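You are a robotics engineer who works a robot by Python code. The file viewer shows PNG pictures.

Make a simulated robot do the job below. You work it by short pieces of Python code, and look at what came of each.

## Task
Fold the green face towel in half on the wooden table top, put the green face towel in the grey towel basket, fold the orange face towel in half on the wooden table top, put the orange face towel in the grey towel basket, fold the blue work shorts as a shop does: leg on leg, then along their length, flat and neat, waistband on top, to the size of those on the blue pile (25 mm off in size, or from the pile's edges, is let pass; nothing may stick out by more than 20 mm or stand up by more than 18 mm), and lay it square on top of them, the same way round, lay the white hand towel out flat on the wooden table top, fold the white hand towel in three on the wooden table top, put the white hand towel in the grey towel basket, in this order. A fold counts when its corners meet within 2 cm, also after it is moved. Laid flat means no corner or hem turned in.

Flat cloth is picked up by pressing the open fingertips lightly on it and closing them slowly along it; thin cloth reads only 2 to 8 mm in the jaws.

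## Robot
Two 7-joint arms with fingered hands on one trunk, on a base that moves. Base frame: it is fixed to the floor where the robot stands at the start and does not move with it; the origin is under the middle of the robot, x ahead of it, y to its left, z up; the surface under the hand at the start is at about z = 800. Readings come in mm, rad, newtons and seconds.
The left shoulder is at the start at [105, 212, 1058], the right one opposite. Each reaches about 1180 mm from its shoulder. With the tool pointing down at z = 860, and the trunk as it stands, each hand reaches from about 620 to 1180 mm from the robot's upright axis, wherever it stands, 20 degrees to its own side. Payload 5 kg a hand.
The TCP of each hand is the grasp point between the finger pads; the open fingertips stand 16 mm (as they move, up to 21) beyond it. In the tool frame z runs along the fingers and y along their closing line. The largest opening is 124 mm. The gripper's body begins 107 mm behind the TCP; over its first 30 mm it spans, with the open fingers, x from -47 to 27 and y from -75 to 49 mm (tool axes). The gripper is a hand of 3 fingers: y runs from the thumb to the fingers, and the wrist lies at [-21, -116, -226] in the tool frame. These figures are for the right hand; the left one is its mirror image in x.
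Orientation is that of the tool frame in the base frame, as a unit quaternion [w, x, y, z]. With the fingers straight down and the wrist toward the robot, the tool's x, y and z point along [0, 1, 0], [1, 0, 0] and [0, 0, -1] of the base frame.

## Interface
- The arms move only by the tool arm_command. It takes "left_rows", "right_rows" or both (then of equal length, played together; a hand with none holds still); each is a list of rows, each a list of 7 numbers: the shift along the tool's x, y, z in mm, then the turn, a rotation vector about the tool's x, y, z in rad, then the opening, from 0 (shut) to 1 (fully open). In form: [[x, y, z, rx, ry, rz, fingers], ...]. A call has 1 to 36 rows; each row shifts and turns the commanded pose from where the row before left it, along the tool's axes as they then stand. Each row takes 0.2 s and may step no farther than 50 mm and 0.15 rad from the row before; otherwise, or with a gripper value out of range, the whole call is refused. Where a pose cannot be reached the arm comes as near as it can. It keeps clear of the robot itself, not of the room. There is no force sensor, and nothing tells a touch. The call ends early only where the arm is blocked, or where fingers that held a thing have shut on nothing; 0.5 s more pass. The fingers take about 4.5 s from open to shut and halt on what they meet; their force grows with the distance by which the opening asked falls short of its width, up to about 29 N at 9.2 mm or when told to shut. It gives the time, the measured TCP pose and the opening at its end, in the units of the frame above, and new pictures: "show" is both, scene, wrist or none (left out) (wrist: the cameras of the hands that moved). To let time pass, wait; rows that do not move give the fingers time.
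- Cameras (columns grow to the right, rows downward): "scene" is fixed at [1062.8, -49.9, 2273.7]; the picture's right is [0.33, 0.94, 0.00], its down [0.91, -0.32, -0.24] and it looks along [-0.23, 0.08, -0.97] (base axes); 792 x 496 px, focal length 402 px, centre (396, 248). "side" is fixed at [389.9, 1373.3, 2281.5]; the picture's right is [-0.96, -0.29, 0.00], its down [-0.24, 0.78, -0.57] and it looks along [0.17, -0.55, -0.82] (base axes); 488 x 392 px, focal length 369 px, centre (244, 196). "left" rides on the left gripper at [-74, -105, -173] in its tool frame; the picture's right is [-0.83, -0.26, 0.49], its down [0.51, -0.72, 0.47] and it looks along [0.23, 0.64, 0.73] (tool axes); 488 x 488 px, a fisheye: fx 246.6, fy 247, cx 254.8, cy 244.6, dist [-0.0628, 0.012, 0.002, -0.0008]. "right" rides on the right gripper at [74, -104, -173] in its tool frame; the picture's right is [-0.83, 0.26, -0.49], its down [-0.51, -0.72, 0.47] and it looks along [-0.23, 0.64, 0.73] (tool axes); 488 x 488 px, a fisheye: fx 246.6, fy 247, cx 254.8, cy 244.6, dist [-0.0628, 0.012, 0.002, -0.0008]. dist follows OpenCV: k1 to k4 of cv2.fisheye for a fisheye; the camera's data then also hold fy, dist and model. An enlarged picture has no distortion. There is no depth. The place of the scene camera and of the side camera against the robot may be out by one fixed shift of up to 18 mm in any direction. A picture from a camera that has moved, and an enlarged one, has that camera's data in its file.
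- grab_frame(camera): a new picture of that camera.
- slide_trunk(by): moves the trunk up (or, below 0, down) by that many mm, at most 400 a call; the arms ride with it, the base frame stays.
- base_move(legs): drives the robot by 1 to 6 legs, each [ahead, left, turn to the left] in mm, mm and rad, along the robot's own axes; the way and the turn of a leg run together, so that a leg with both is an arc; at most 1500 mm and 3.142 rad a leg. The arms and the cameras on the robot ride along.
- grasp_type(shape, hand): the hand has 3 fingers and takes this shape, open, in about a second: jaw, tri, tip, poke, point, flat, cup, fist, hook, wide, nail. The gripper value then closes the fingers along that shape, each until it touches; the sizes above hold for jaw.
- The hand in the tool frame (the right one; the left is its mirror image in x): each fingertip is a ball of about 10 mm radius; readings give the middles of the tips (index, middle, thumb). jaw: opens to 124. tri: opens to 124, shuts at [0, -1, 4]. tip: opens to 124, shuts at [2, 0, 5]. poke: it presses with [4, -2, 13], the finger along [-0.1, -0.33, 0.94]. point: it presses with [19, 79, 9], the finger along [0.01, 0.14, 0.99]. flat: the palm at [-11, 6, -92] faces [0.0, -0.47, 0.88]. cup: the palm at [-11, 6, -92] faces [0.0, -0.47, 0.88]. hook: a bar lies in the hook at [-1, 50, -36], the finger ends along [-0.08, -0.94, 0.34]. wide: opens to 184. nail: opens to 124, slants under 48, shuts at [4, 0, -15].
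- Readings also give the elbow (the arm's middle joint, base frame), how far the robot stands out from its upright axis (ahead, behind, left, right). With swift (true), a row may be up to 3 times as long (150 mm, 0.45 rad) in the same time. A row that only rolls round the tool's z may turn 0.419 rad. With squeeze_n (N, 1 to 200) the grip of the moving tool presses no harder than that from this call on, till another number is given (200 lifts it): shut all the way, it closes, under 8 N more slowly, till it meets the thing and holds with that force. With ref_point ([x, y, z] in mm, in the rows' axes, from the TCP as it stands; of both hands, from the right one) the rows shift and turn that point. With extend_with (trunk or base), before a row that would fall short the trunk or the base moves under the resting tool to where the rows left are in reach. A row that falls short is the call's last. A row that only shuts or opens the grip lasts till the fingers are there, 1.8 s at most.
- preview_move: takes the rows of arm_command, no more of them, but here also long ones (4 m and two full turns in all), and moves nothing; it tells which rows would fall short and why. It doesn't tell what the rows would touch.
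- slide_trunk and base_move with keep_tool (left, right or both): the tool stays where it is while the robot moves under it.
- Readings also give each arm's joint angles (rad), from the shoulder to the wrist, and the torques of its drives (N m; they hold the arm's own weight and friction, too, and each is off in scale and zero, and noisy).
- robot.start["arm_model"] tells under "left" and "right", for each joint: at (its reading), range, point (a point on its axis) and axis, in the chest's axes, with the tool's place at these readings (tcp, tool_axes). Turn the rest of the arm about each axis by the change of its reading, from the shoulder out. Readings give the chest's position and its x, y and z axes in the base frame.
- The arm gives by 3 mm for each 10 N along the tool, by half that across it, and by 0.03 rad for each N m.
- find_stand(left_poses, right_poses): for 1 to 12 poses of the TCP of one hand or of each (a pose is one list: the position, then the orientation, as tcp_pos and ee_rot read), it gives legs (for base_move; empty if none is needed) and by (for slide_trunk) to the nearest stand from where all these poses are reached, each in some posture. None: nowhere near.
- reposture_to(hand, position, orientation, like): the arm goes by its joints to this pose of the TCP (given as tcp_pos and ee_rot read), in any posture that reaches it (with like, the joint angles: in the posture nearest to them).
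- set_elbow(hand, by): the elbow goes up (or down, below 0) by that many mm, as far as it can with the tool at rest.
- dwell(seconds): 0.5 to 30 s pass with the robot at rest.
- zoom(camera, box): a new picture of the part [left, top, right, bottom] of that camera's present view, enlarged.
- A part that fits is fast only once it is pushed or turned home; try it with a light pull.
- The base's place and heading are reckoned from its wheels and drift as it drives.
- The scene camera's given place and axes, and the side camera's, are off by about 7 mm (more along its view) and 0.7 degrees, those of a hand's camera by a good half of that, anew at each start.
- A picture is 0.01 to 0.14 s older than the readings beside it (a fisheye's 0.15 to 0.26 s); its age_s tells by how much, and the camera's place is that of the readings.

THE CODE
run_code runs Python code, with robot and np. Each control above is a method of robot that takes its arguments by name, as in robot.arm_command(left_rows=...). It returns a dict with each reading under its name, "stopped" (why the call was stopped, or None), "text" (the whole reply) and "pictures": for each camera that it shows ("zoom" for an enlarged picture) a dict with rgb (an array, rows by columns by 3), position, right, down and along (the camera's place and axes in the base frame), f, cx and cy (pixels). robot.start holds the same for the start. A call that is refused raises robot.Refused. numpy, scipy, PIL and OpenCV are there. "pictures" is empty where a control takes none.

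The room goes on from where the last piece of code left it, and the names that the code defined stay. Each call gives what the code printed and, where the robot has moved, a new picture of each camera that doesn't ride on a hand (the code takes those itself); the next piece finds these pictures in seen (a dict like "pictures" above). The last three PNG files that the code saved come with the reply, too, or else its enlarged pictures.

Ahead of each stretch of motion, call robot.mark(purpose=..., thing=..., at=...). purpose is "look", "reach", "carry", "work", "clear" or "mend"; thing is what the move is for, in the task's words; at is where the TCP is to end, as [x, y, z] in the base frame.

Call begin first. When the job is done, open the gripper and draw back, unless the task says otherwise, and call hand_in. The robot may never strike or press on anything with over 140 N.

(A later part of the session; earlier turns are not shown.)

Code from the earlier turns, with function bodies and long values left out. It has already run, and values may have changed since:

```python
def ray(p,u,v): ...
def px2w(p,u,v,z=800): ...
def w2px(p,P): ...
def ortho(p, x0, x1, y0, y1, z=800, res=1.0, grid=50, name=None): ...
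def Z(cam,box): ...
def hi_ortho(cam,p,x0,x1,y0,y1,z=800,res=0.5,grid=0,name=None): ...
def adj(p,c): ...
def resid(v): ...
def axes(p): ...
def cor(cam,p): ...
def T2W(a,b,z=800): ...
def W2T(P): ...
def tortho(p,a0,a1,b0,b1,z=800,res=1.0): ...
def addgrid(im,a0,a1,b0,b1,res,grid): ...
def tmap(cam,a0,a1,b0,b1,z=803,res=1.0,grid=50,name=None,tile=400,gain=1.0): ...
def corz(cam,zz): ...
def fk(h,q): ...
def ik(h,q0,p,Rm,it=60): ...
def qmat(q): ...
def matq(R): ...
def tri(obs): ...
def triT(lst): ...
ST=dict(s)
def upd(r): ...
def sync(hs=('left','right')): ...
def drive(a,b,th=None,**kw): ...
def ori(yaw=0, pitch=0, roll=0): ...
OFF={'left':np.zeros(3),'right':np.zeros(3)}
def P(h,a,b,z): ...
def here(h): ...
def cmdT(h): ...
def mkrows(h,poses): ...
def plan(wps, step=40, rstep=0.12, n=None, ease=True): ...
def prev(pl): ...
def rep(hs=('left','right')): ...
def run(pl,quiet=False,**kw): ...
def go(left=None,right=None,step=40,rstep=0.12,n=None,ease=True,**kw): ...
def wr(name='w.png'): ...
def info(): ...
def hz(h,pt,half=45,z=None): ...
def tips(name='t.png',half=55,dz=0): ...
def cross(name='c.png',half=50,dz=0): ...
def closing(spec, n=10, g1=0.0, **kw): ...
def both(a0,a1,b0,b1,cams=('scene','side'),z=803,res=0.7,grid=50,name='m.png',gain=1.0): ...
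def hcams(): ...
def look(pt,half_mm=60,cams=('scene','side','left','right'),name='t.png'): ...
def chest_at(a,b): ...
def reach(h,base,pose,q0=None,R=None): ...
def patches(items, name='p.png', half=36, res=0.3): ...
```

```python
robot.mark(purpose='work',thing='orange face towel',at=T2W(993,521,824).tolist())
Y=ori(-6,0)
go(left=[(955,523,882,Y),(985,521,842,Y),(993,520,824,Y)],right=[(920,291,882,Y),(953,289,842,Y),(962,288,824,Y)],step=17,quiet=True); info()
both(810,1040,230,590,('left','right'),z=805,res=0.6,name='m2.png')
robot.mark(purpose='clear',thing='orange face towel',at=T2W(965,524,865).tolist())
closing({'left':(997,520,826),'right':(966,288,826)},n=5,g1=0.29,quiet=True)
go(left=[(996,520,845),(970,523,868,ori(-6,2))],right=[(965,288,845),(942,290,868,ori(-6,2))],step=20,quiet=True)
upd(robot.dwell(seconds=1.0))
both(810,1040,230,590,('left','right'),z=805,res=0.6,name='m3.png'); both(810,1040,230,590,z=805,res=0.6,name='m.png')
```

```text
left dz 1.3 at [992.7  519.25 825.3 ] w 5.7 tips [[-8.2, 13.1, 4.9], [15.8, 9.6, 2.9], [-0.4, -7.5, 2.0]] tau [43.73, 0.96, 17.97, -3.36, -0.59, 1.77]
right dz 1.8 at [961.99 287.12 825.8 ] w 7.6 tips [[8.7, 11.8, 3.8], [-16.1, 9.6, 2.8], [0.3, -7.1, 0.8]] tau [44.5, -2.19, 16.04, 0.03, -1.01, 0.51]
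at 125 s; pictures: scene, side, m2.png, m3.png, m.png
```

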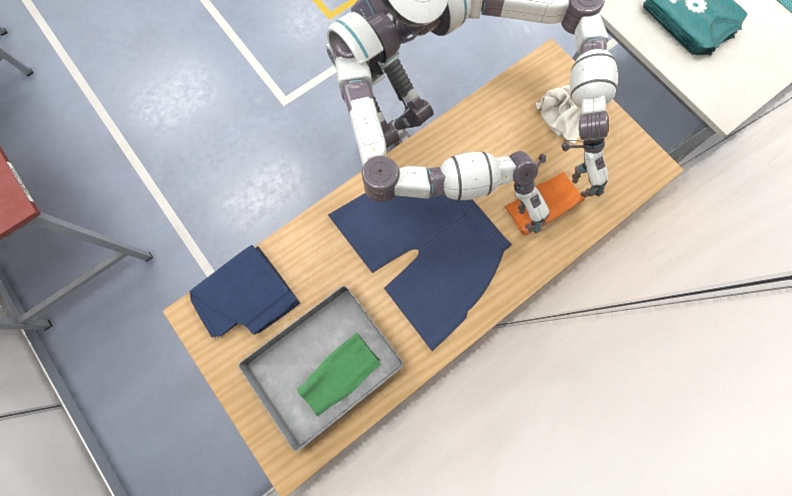

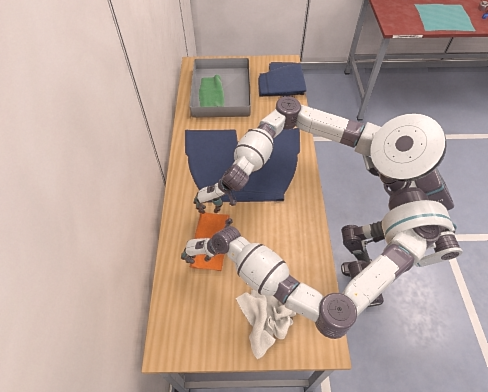

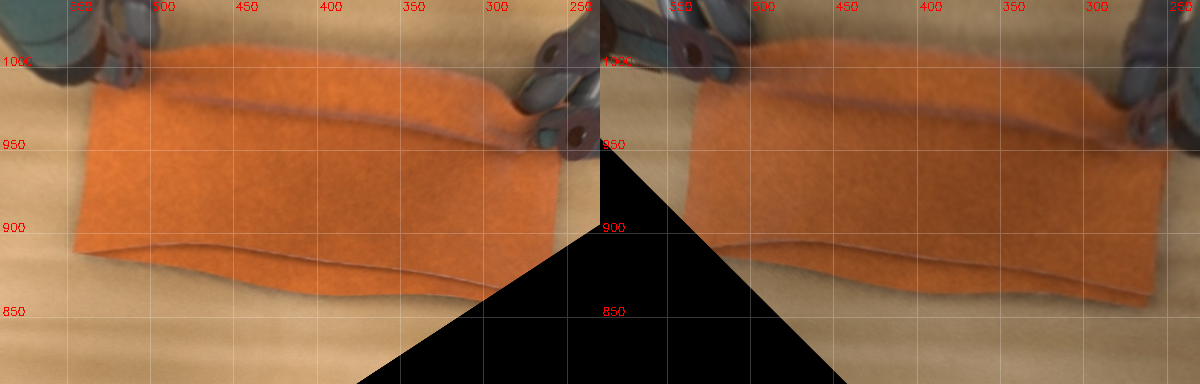

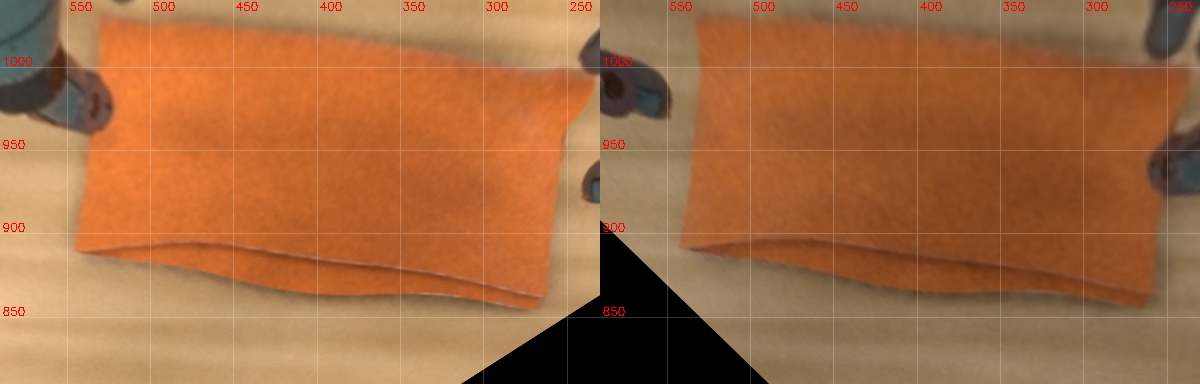

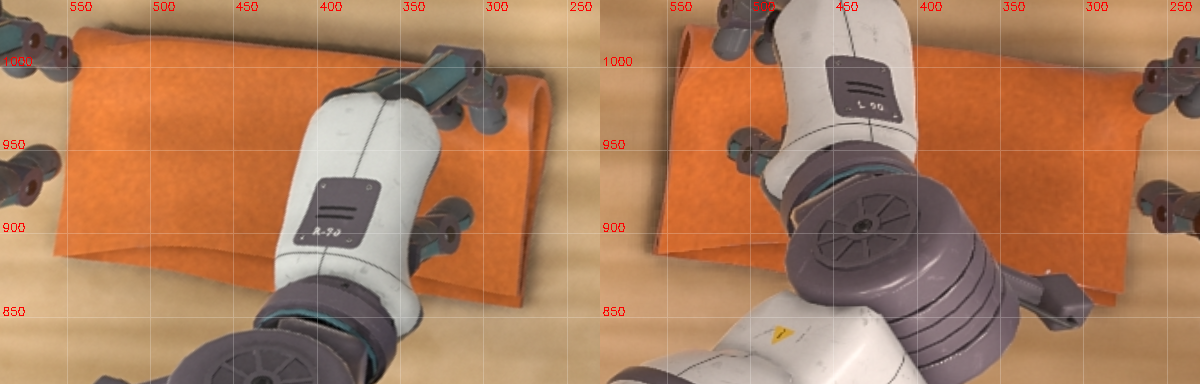

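```python
robot.mark(purpose='reach',thing='orange face towel',at=T2W(984,521,816).tolist())
Y=ori(-6.5,2)
go(left=[(983,521,842,Y),(984,521,828,Y),(984,521,815,Y)],right=[(955,289,845,Y),(956,289,828,Y),(956,289,816,Y)],step=15,quiet=True); info()
closing({'left':(984,521,812.5),'right':(956,289,814)},n=9,quiet=True,squeeze_n=12); info(); cross(half=50,dz=10); both(810,1040,230,590,('left','right'),z=805,res=0.6,name='m3.png')
```

```text
left dz 3.6 at [984.01 520.6  818.6 ] w 32.9 tips [[-8.4, 26.6, 5.1], [16.0, 28.4, 4.9], [0.9, -28.4, 3.7]] tau [40.13, 1.38, 16.11, -2.89, -0.12, 1.05]
right dz 4.5 at [955.92 288.49 820.5 ] w 34.4 tips [[8.9, 27.2, 4.9], [-16.8, 28.2, 4.9], [0.0, -27.6, 3.8]] tau [41.73, -0.53, 15.48, -0.6, -0.56, 0.2]
left dz 4.5 at [984.08 520.16 817.  ] w 13.9 tips [[-8.2, 13.5, 4.0], [16.3, 13.1, 3.8], [-1.0, -11.2, 2.1]] tau [38.85, 0.31, 15.35, -3.86, -0.37, 0.42]
right dz 5.1 at [956.4  288.02 819.1 ] w 15.5 tips [[8.9, 13.0, 3.8], [-16.3, 16.5, 4.2], [0.9, -12.2, 1.7]] tau [40.96, -1.41, 15.08, 0.09, -0.54, 0.04]
at 129 s; pictures: scene, side, c.png, m3.png
```

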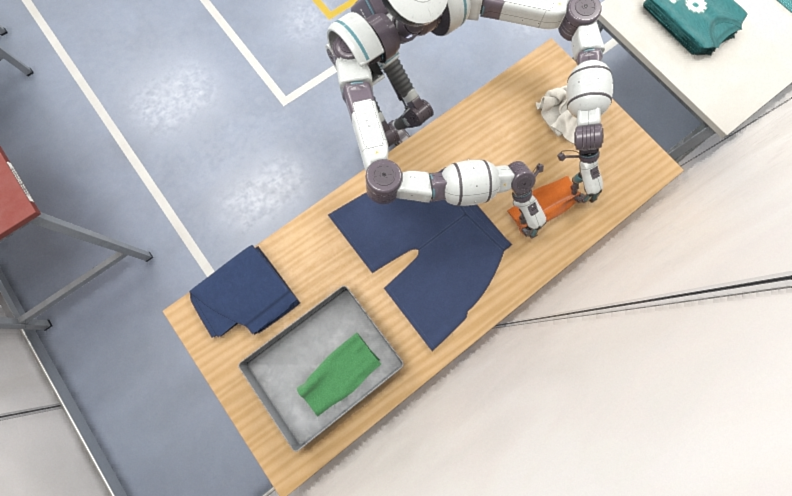

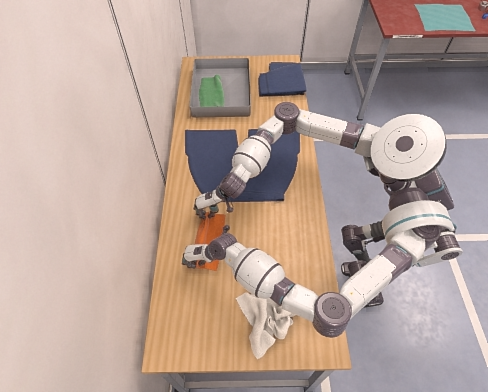

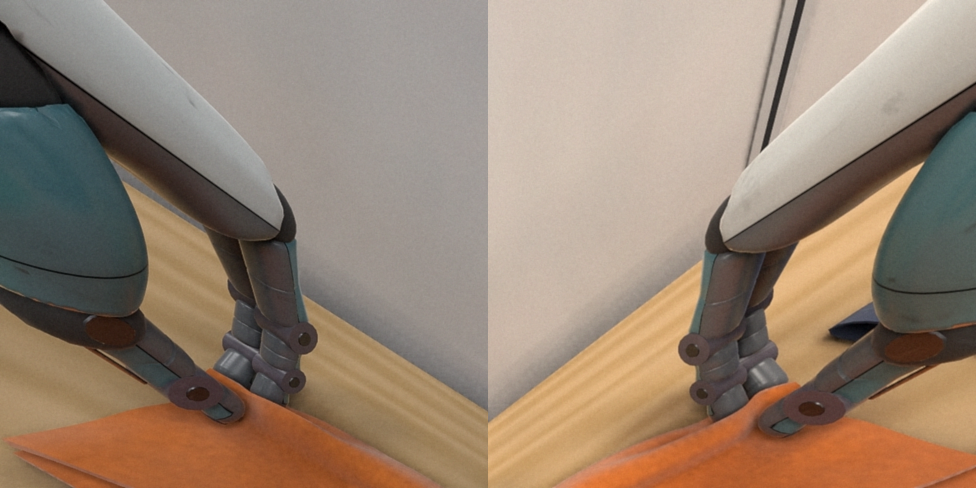

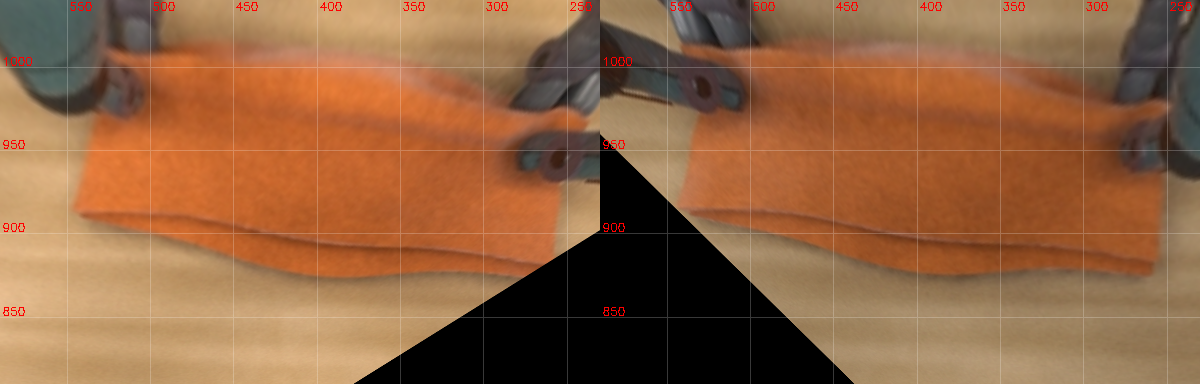

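```python
robot.mark(purpose='carry',thing='orange face towel',at=T2W(868,-468,828).tolist())
go(left=[(965,523,860),(915,525,935,ori(-3,0)),(800,526,1015,ori(0,0))],right=[(938,291,860),(897,292,935,ori(-3,0)),(800,294,1015,ori(0,0))],step=28,quiet=True); info()
if min(ST['left_width'],ST['right_width'])>6:
    r=drive(50,-680); info(); wr()
    patches([('left',1111,-280,803),('left',826,-277,803),('left',757,-279,803),('right',1041,-721,810),('left',1035,-445,810)])
    look((800,-445,930),70,name='t1.png')
```

```text
left dz 0.8 at [ 800.28  525.41 1015.8 ] w 10.4 tips [[-8.1, 11.6, 4.2], [16.3, 12.6, 2.8], [-1.0, -11.2, 2.1]] tau [33.77, 5.91, 17.65, -7.79, -0.85, 1.29]
right dz 0.5 at [ 800.29  293.   1015.5 ] w 5.7 tips [[7.4, 11.8, 5.1], [-16.7, 12.5, 4.6], [1.0, -11.1, 3.2]] tau [39.22, -3.0, 16.35, -4.32, -1.19, 0.45]
at 132 s; pictures: scene, side
```

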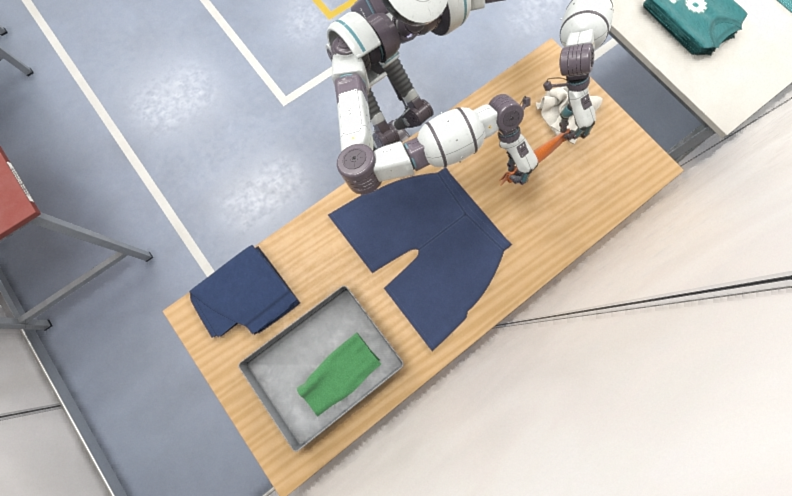

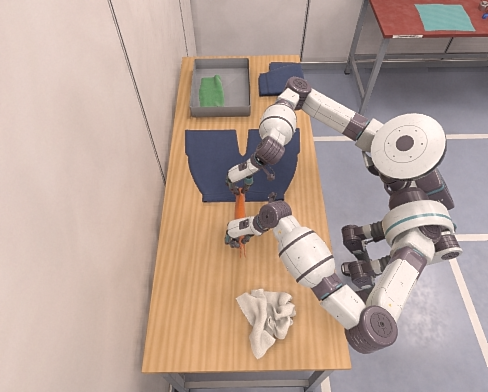

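```python
look((800,280,965),75,name='t2.png'); look((800,540,965),75,name='t1.png')
```

```text
at 135 s; pictures: t2.png, t1.png
```

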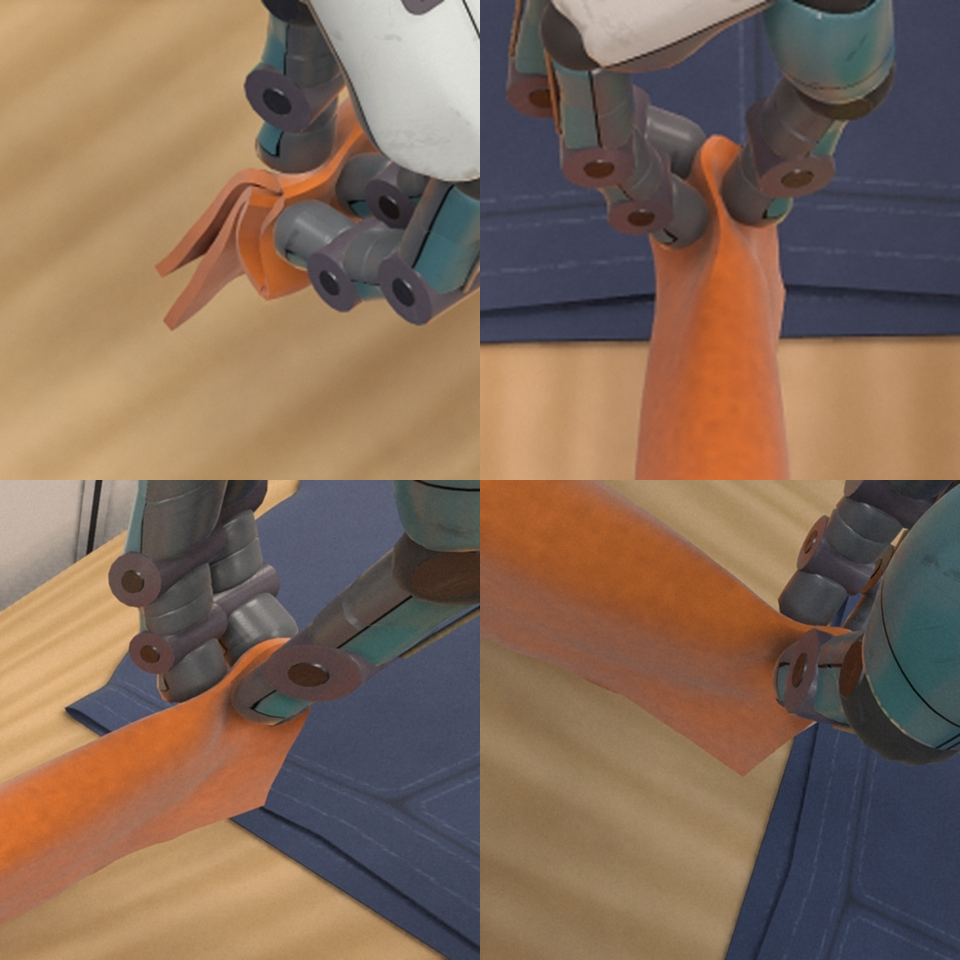

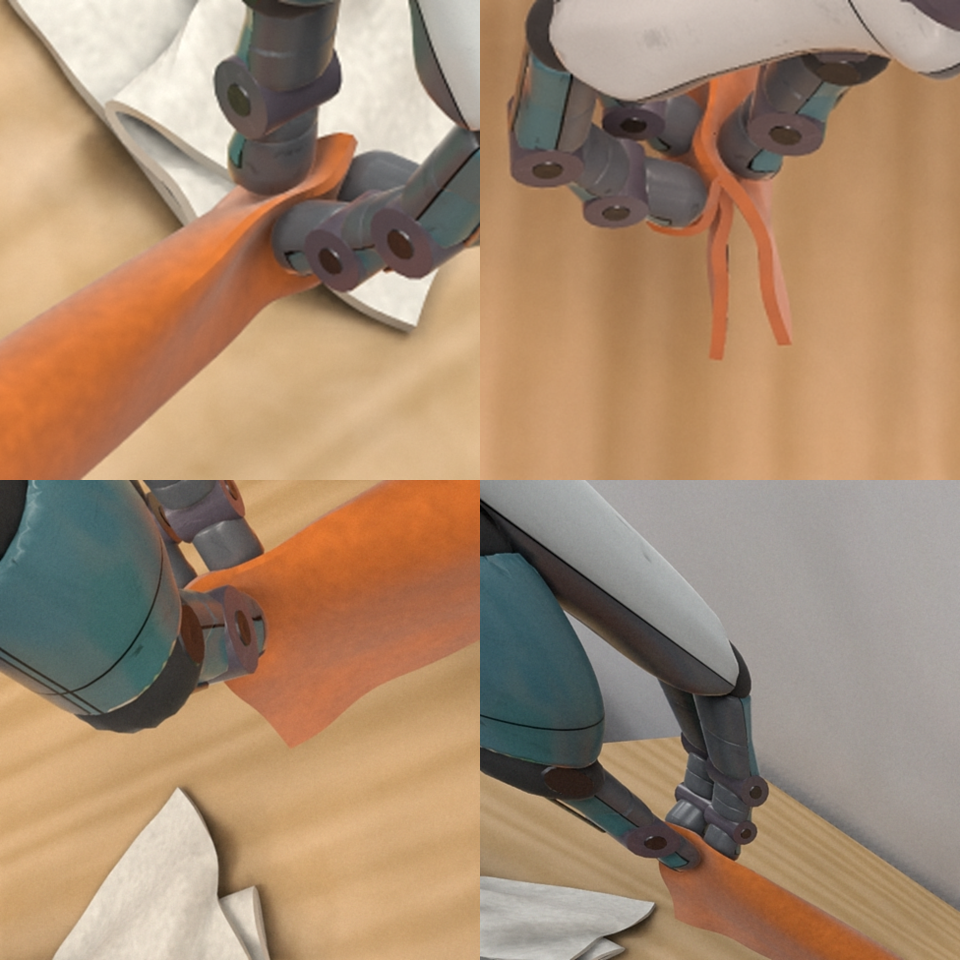

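```python
r=drive(50,-675); info(); wr()
patches([('left',826,-277,803),('left',757,-279,803),('right',1035,-445,810),('left',1041,-721,810),('scene',1035,-445,810)])
```

```text
base [  65.3  -663.88] 2.359748152500315 None
left dz 0.0 at [ 822.03 -417.37 1015.6 ] w 10.4 tips [[-8.1, 11.6, 4.2], [16.3, 12.6, 2.8], [-1.0, -11.2, 2.1]] tau [33.07, 5.46, 17.79, -7.58, -0.94, 1.11]
right dz 0.0 at [ 830.19 -649.81 1015.6 ] w 5.2 tips [[7.4, 11.8, 5.1], [-15.1, 12.3, 2.7], [1.0, -11.1, 3.2]] tau [39.55, -2.71, 17.87, -4.08, -1.11, 0.69]
at 144 s; pictures: scene, side, w.png, p.png
```

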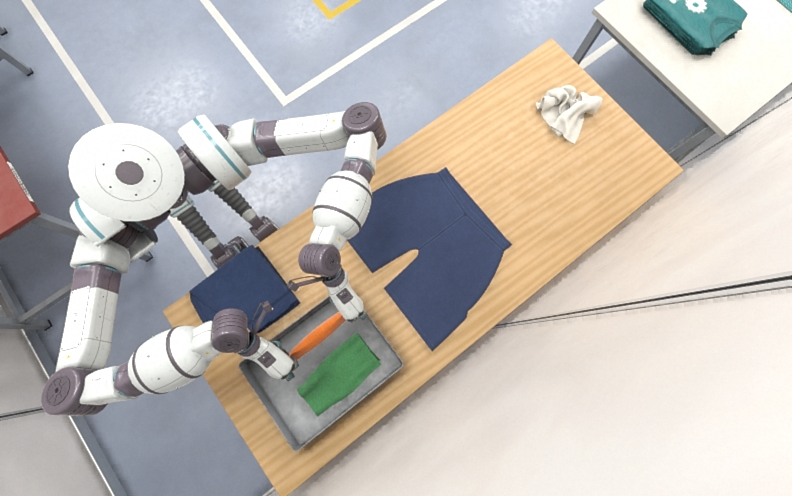

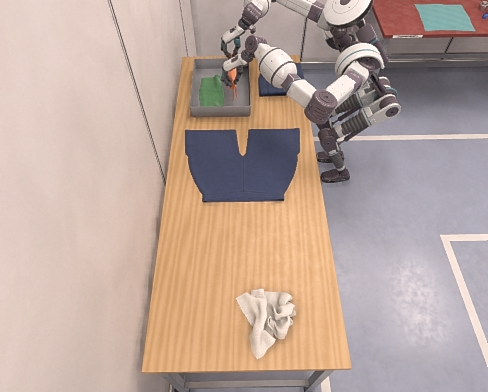

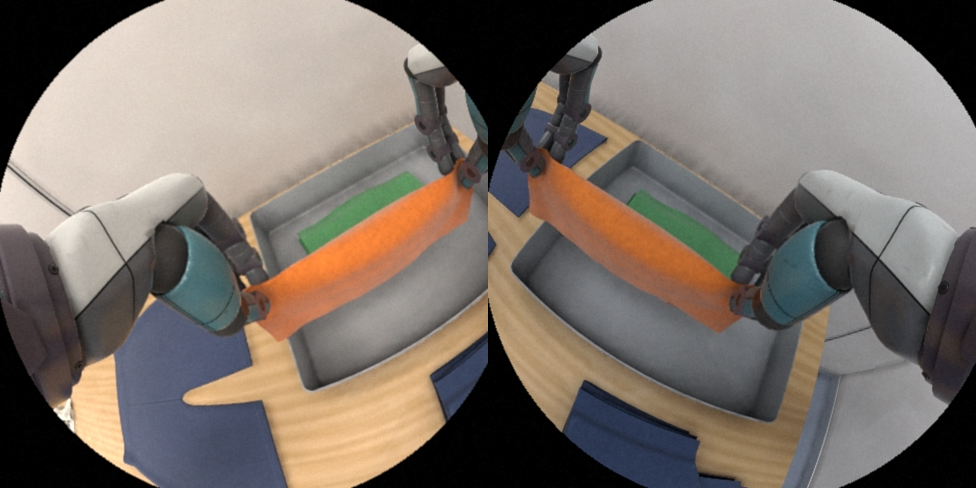

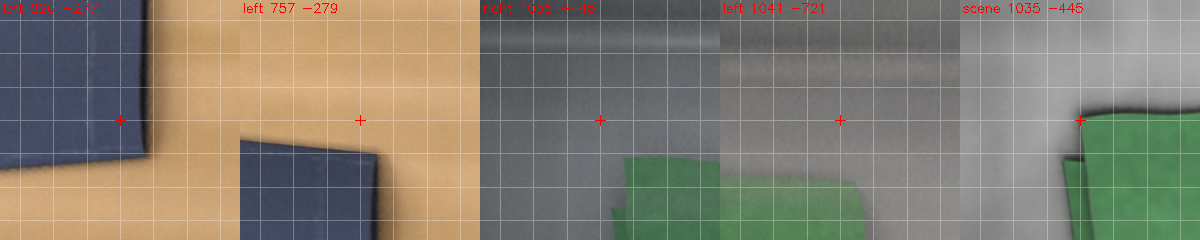

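```python
OFF['left']+=[11.5,5.5,0]; OFF['right']+=[14,6,0]
W=[(792,960),(786,918),(800,899),(826,873),(850,845),(861,829)]
pl=plan({'left':[(a,-462 if i else -452,z,ori(0,0)) for i,(a,z) in enumerate(W)],'right':[(a+2,-694 if i else -684,z,ori(0,0)) for i,(a,z) in enumerate(W)]},step=18); r=prev(pl)
if 'every row' in r['text']:
    run(pl,quiet=True); info(); both(730,1090,-780,-390,('left','right'),z=808,res=0.65); wr()
```

```text
17 rows: every row is in reach
left fingertips at the last pose, as now bent (base frame): [[968.0, -207.0, 825.0], [961.0, -184.0, 826.0], [944.0, -207.0, 827.0]]
right fingertips at the last pose, as now bent (base frame): [[1034.0, -418.0, 829.0], [1041.0, -441.0, 830.0], [1014.0, -432.0, 831.0]]
left dz 1.4 at [ 859.96 -461.41  830.4 ] w 10.4 tips [[-8.1, 11.6, 4.2], [16.3, 12.6, 2.8], [-1.0, -11.2, 2.1]] tau [34.78, 0.95, 17.37, -3.58, -0.82, 0.91]
right dz 1.1 at [ 862.07 -692.88  830.1 ] w 5.0 tips [[7.4, 11.8, 5.1], [-15.1, 12.3, 2.7], [1.0, -11.1, 3.2]] tau [39.09, -0.69, 17.83, -0.6, -1.24, 0.48]
at 148 s; pictures: scene, side, m.png, w.png
```

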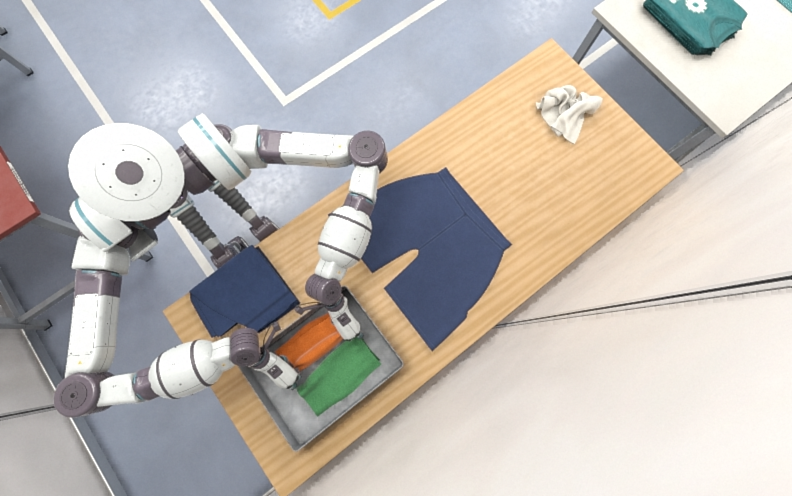

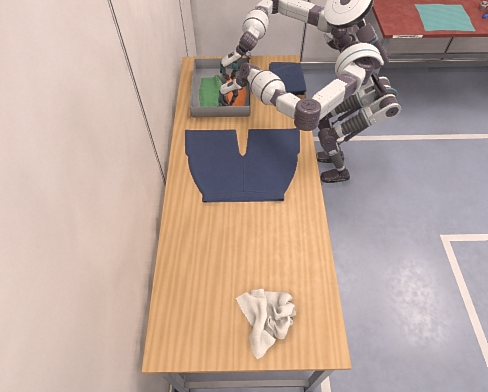

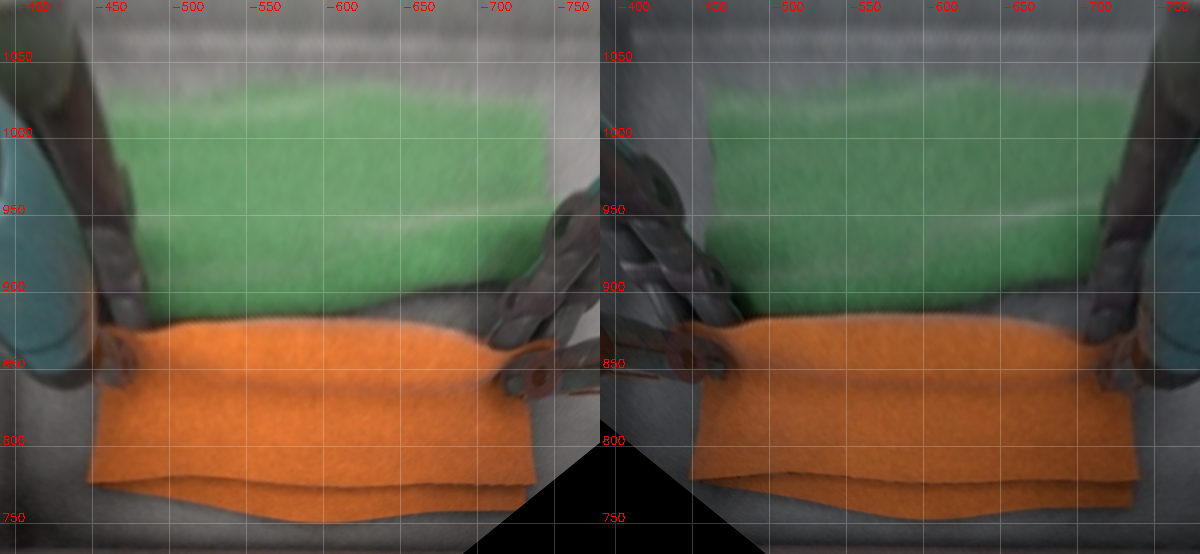

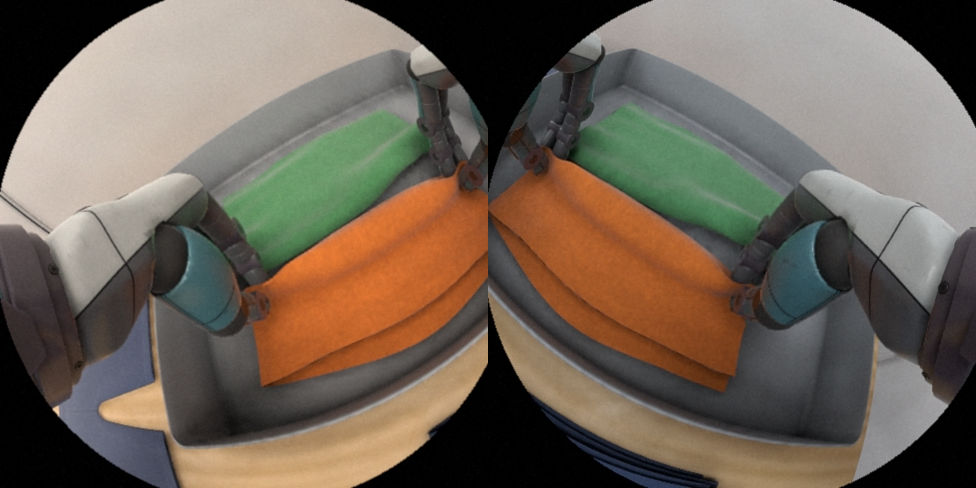

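```python
robot.mark(purpose='mend',thing='orange face towel',at=T2W(792,-694,908).tolist())
go(left=[(850,-462,850),(826,-462,884),(814,-462,903),(813,-462,903)],right=[(850,-694,850),(822,-694,884),(803,-694,906),(790,-694,908)],step=15,quiet=True); info()
look((780,-715,830),55,name='t2.png'); both(720,940,-780,-390,('left','right'),z=808,res=0.65)
```

```text
left dz -0.2 at [ 812.79 -461.13  902.8 ] w 10.4 tips [[-8.1, 11.6, 4.2], [16.3, 12.6, 2.8], [-1.0, -11.2, 2.1]] tau [34.03, 4.06, 18.24, -5.31, -1.03, 0.7]
right dz 0.0 at [ 789.52 -693.05  908.  ] w 5.0 tips [[7.4, 11.8, 5.1], [-15.1, 12.3, 2.7], [1.0, -11.1, 3.2]] tau [35.81, -2.57, 17.47, -0.88, -1.44, 0.12]
at 150 s; pictures: scene, side, t2.png, m.png
```

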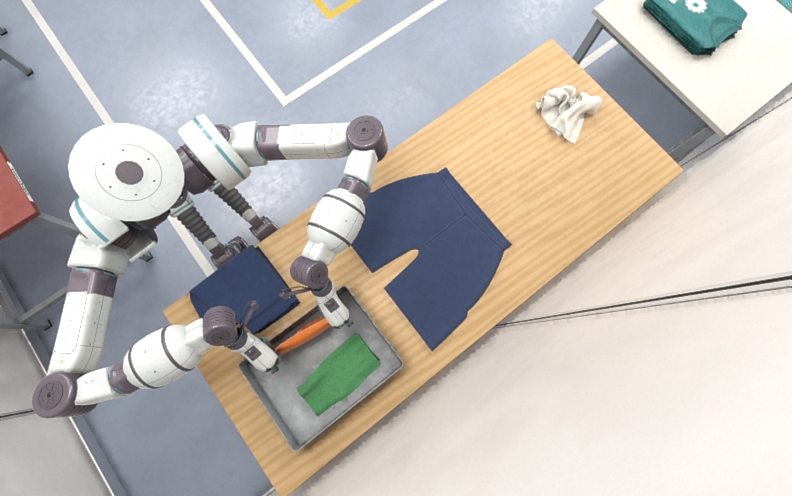

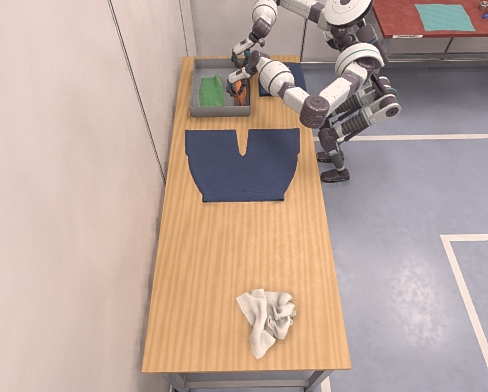

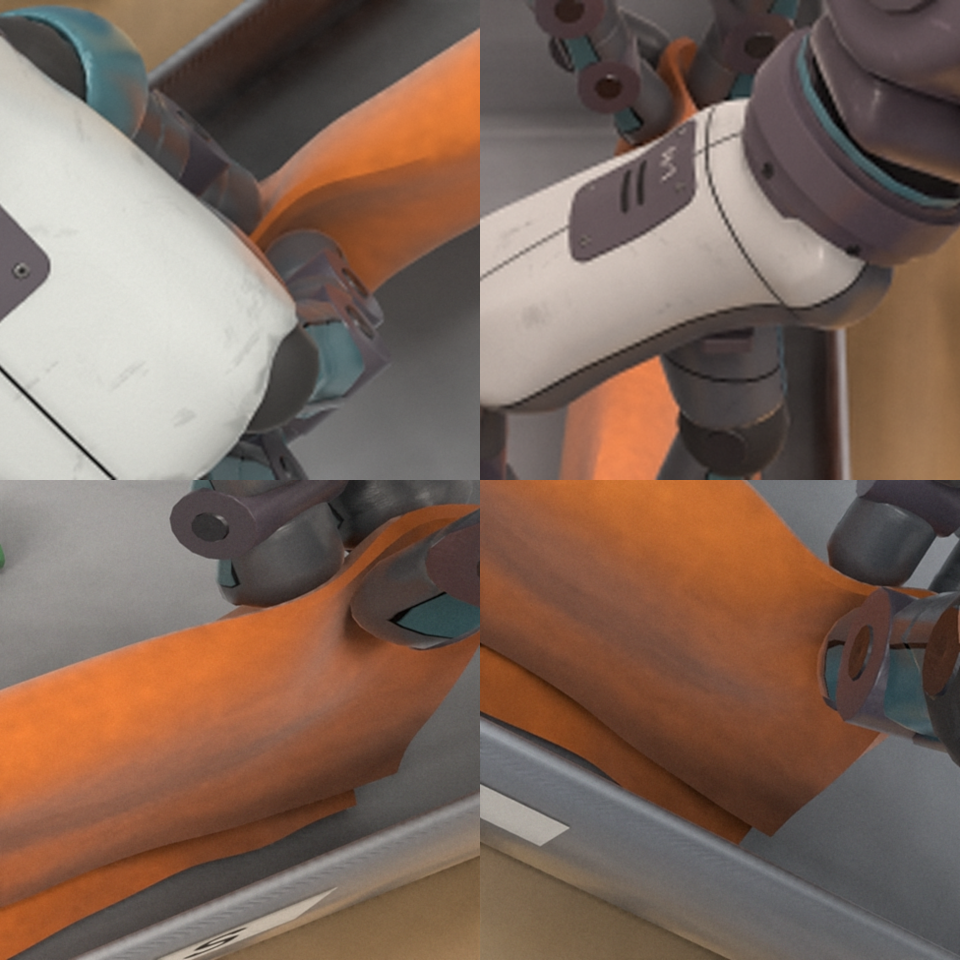

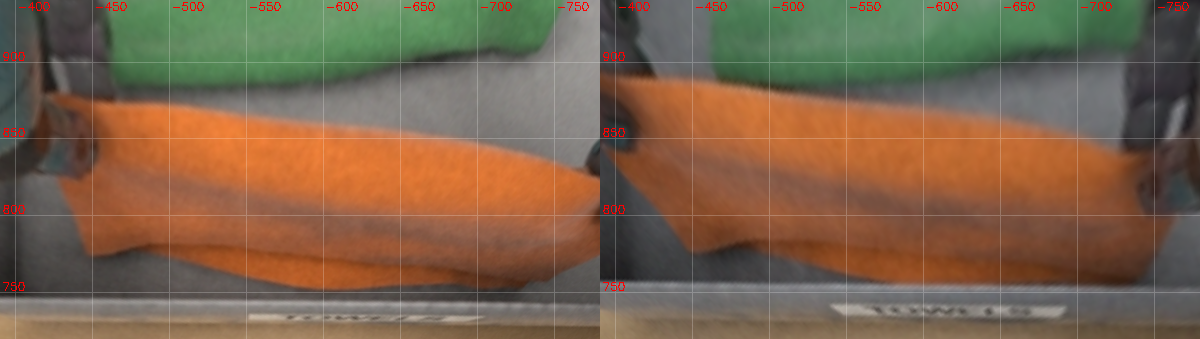

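```python
go(left=[(816,-462,889),(833,-462,866),(851,-462,842),(856,-462,829)],right=[(791,-694,894),(812,-694,869),(836,-694,843),(843,-694,829)],step=13,quiet=True); info()
both(720,940,-780,-390,('left','right'),z=808,res=0.65); look((775,-712,810),35,('scene','right'),name='t2.png'); look((785,-435,810),35,('scene','left'),name='t1.png')
```

```text
left dz 1.3 at [ 854.86 -461.28  830.3 ] w 10.4 tips [[-8.1, 11.6, 4.2], [16.3, 12.6, 2.8], [-1.0, -11.2, 2.1]] tau [34.11, 1.47, 17.16, -4.24, -0.87, 0.65]
right dz 1.1 at [ 841.45 -692.82  830.1 ] w 5.0 tips [[7.4, 11.8, 5.1], [-15.1, 12.3, 2.7], [1.0, -11.1, 3.2]] tau [37.54, 0.12, 16.31, -1.02, -1.24, 0.31]
at 153 s; pictures: scene, side, m.png, t2.png, t1.png
```

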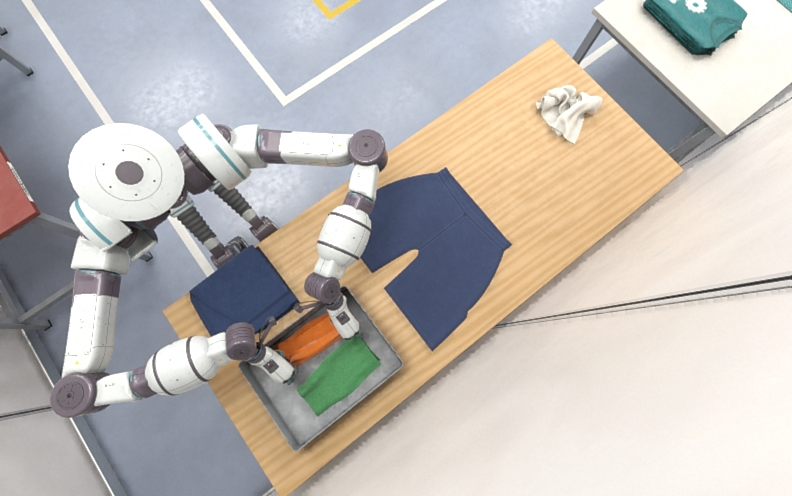

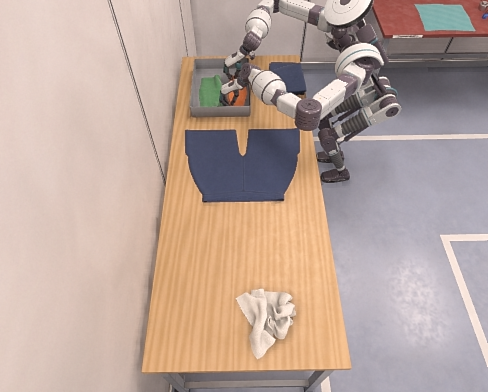

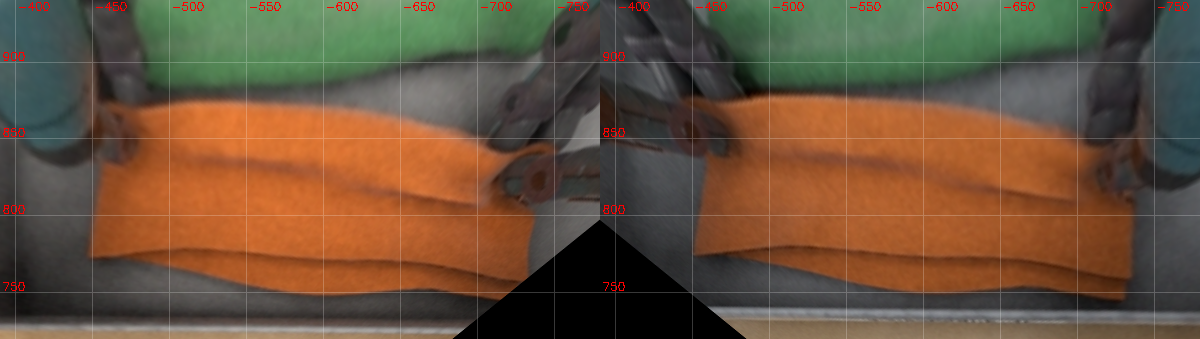

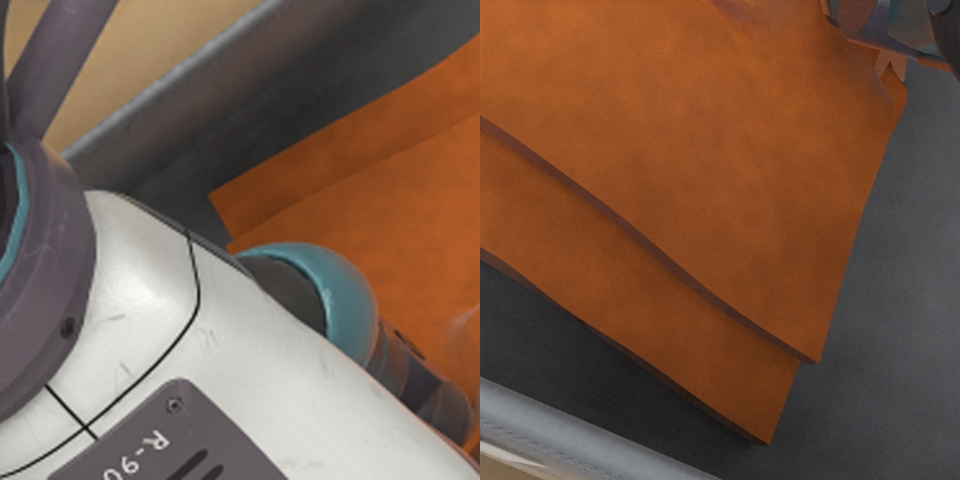

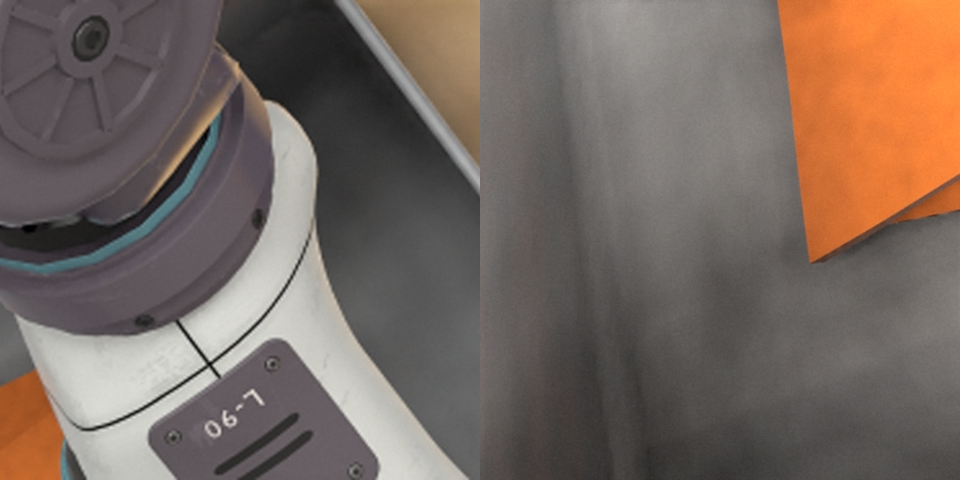

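```python
robot.mark(purpose='clear',thing='orange face towel',at=T2W(850,-420,950).tolist())
closing({'left':(859,-462,831),'right':(853,-694,831)},n=5,g1=0.27,quiet=True)
go(left=[(860,-462,870),(858,-455,920),(850,-420,965)],right=[(855,-694,870),(855,-705,920),(850,-760,965)],step=30,quiet=True); info()
both(730,1090,-780,-390,('scene','side'),z=808,res=0.6); look((775,-712,810),35,('scene','left','right'),name='t2.png'); look((1035,-722,810),35,('scene','side','right'),name='t1.png')
```

```text
left dz 0.1 at [ 849.64 -419.32  965.1 ] w 31.6 tips [[-8.0, 26.5, 6.2], [16.1, 25.6, 4.9], [-0.5, -27.5, 3.9]] tau [34.33, 4.92, 18.57, -5.89, -0.92, 1.38]
right dz 0.9 at [ 849.13 -759.45  965.9 ] w 32.9 tips [[9.8, 26.2, 4.8], [-16.0, 25.8, 4.5], [-0.4, -28.6, 2.6]] tau [37.13, -3.49, 16.96, -3.53, -1.12, 0.64]
at 156 s; pictures: scene, side, m.png, t2.png, t1.png
```

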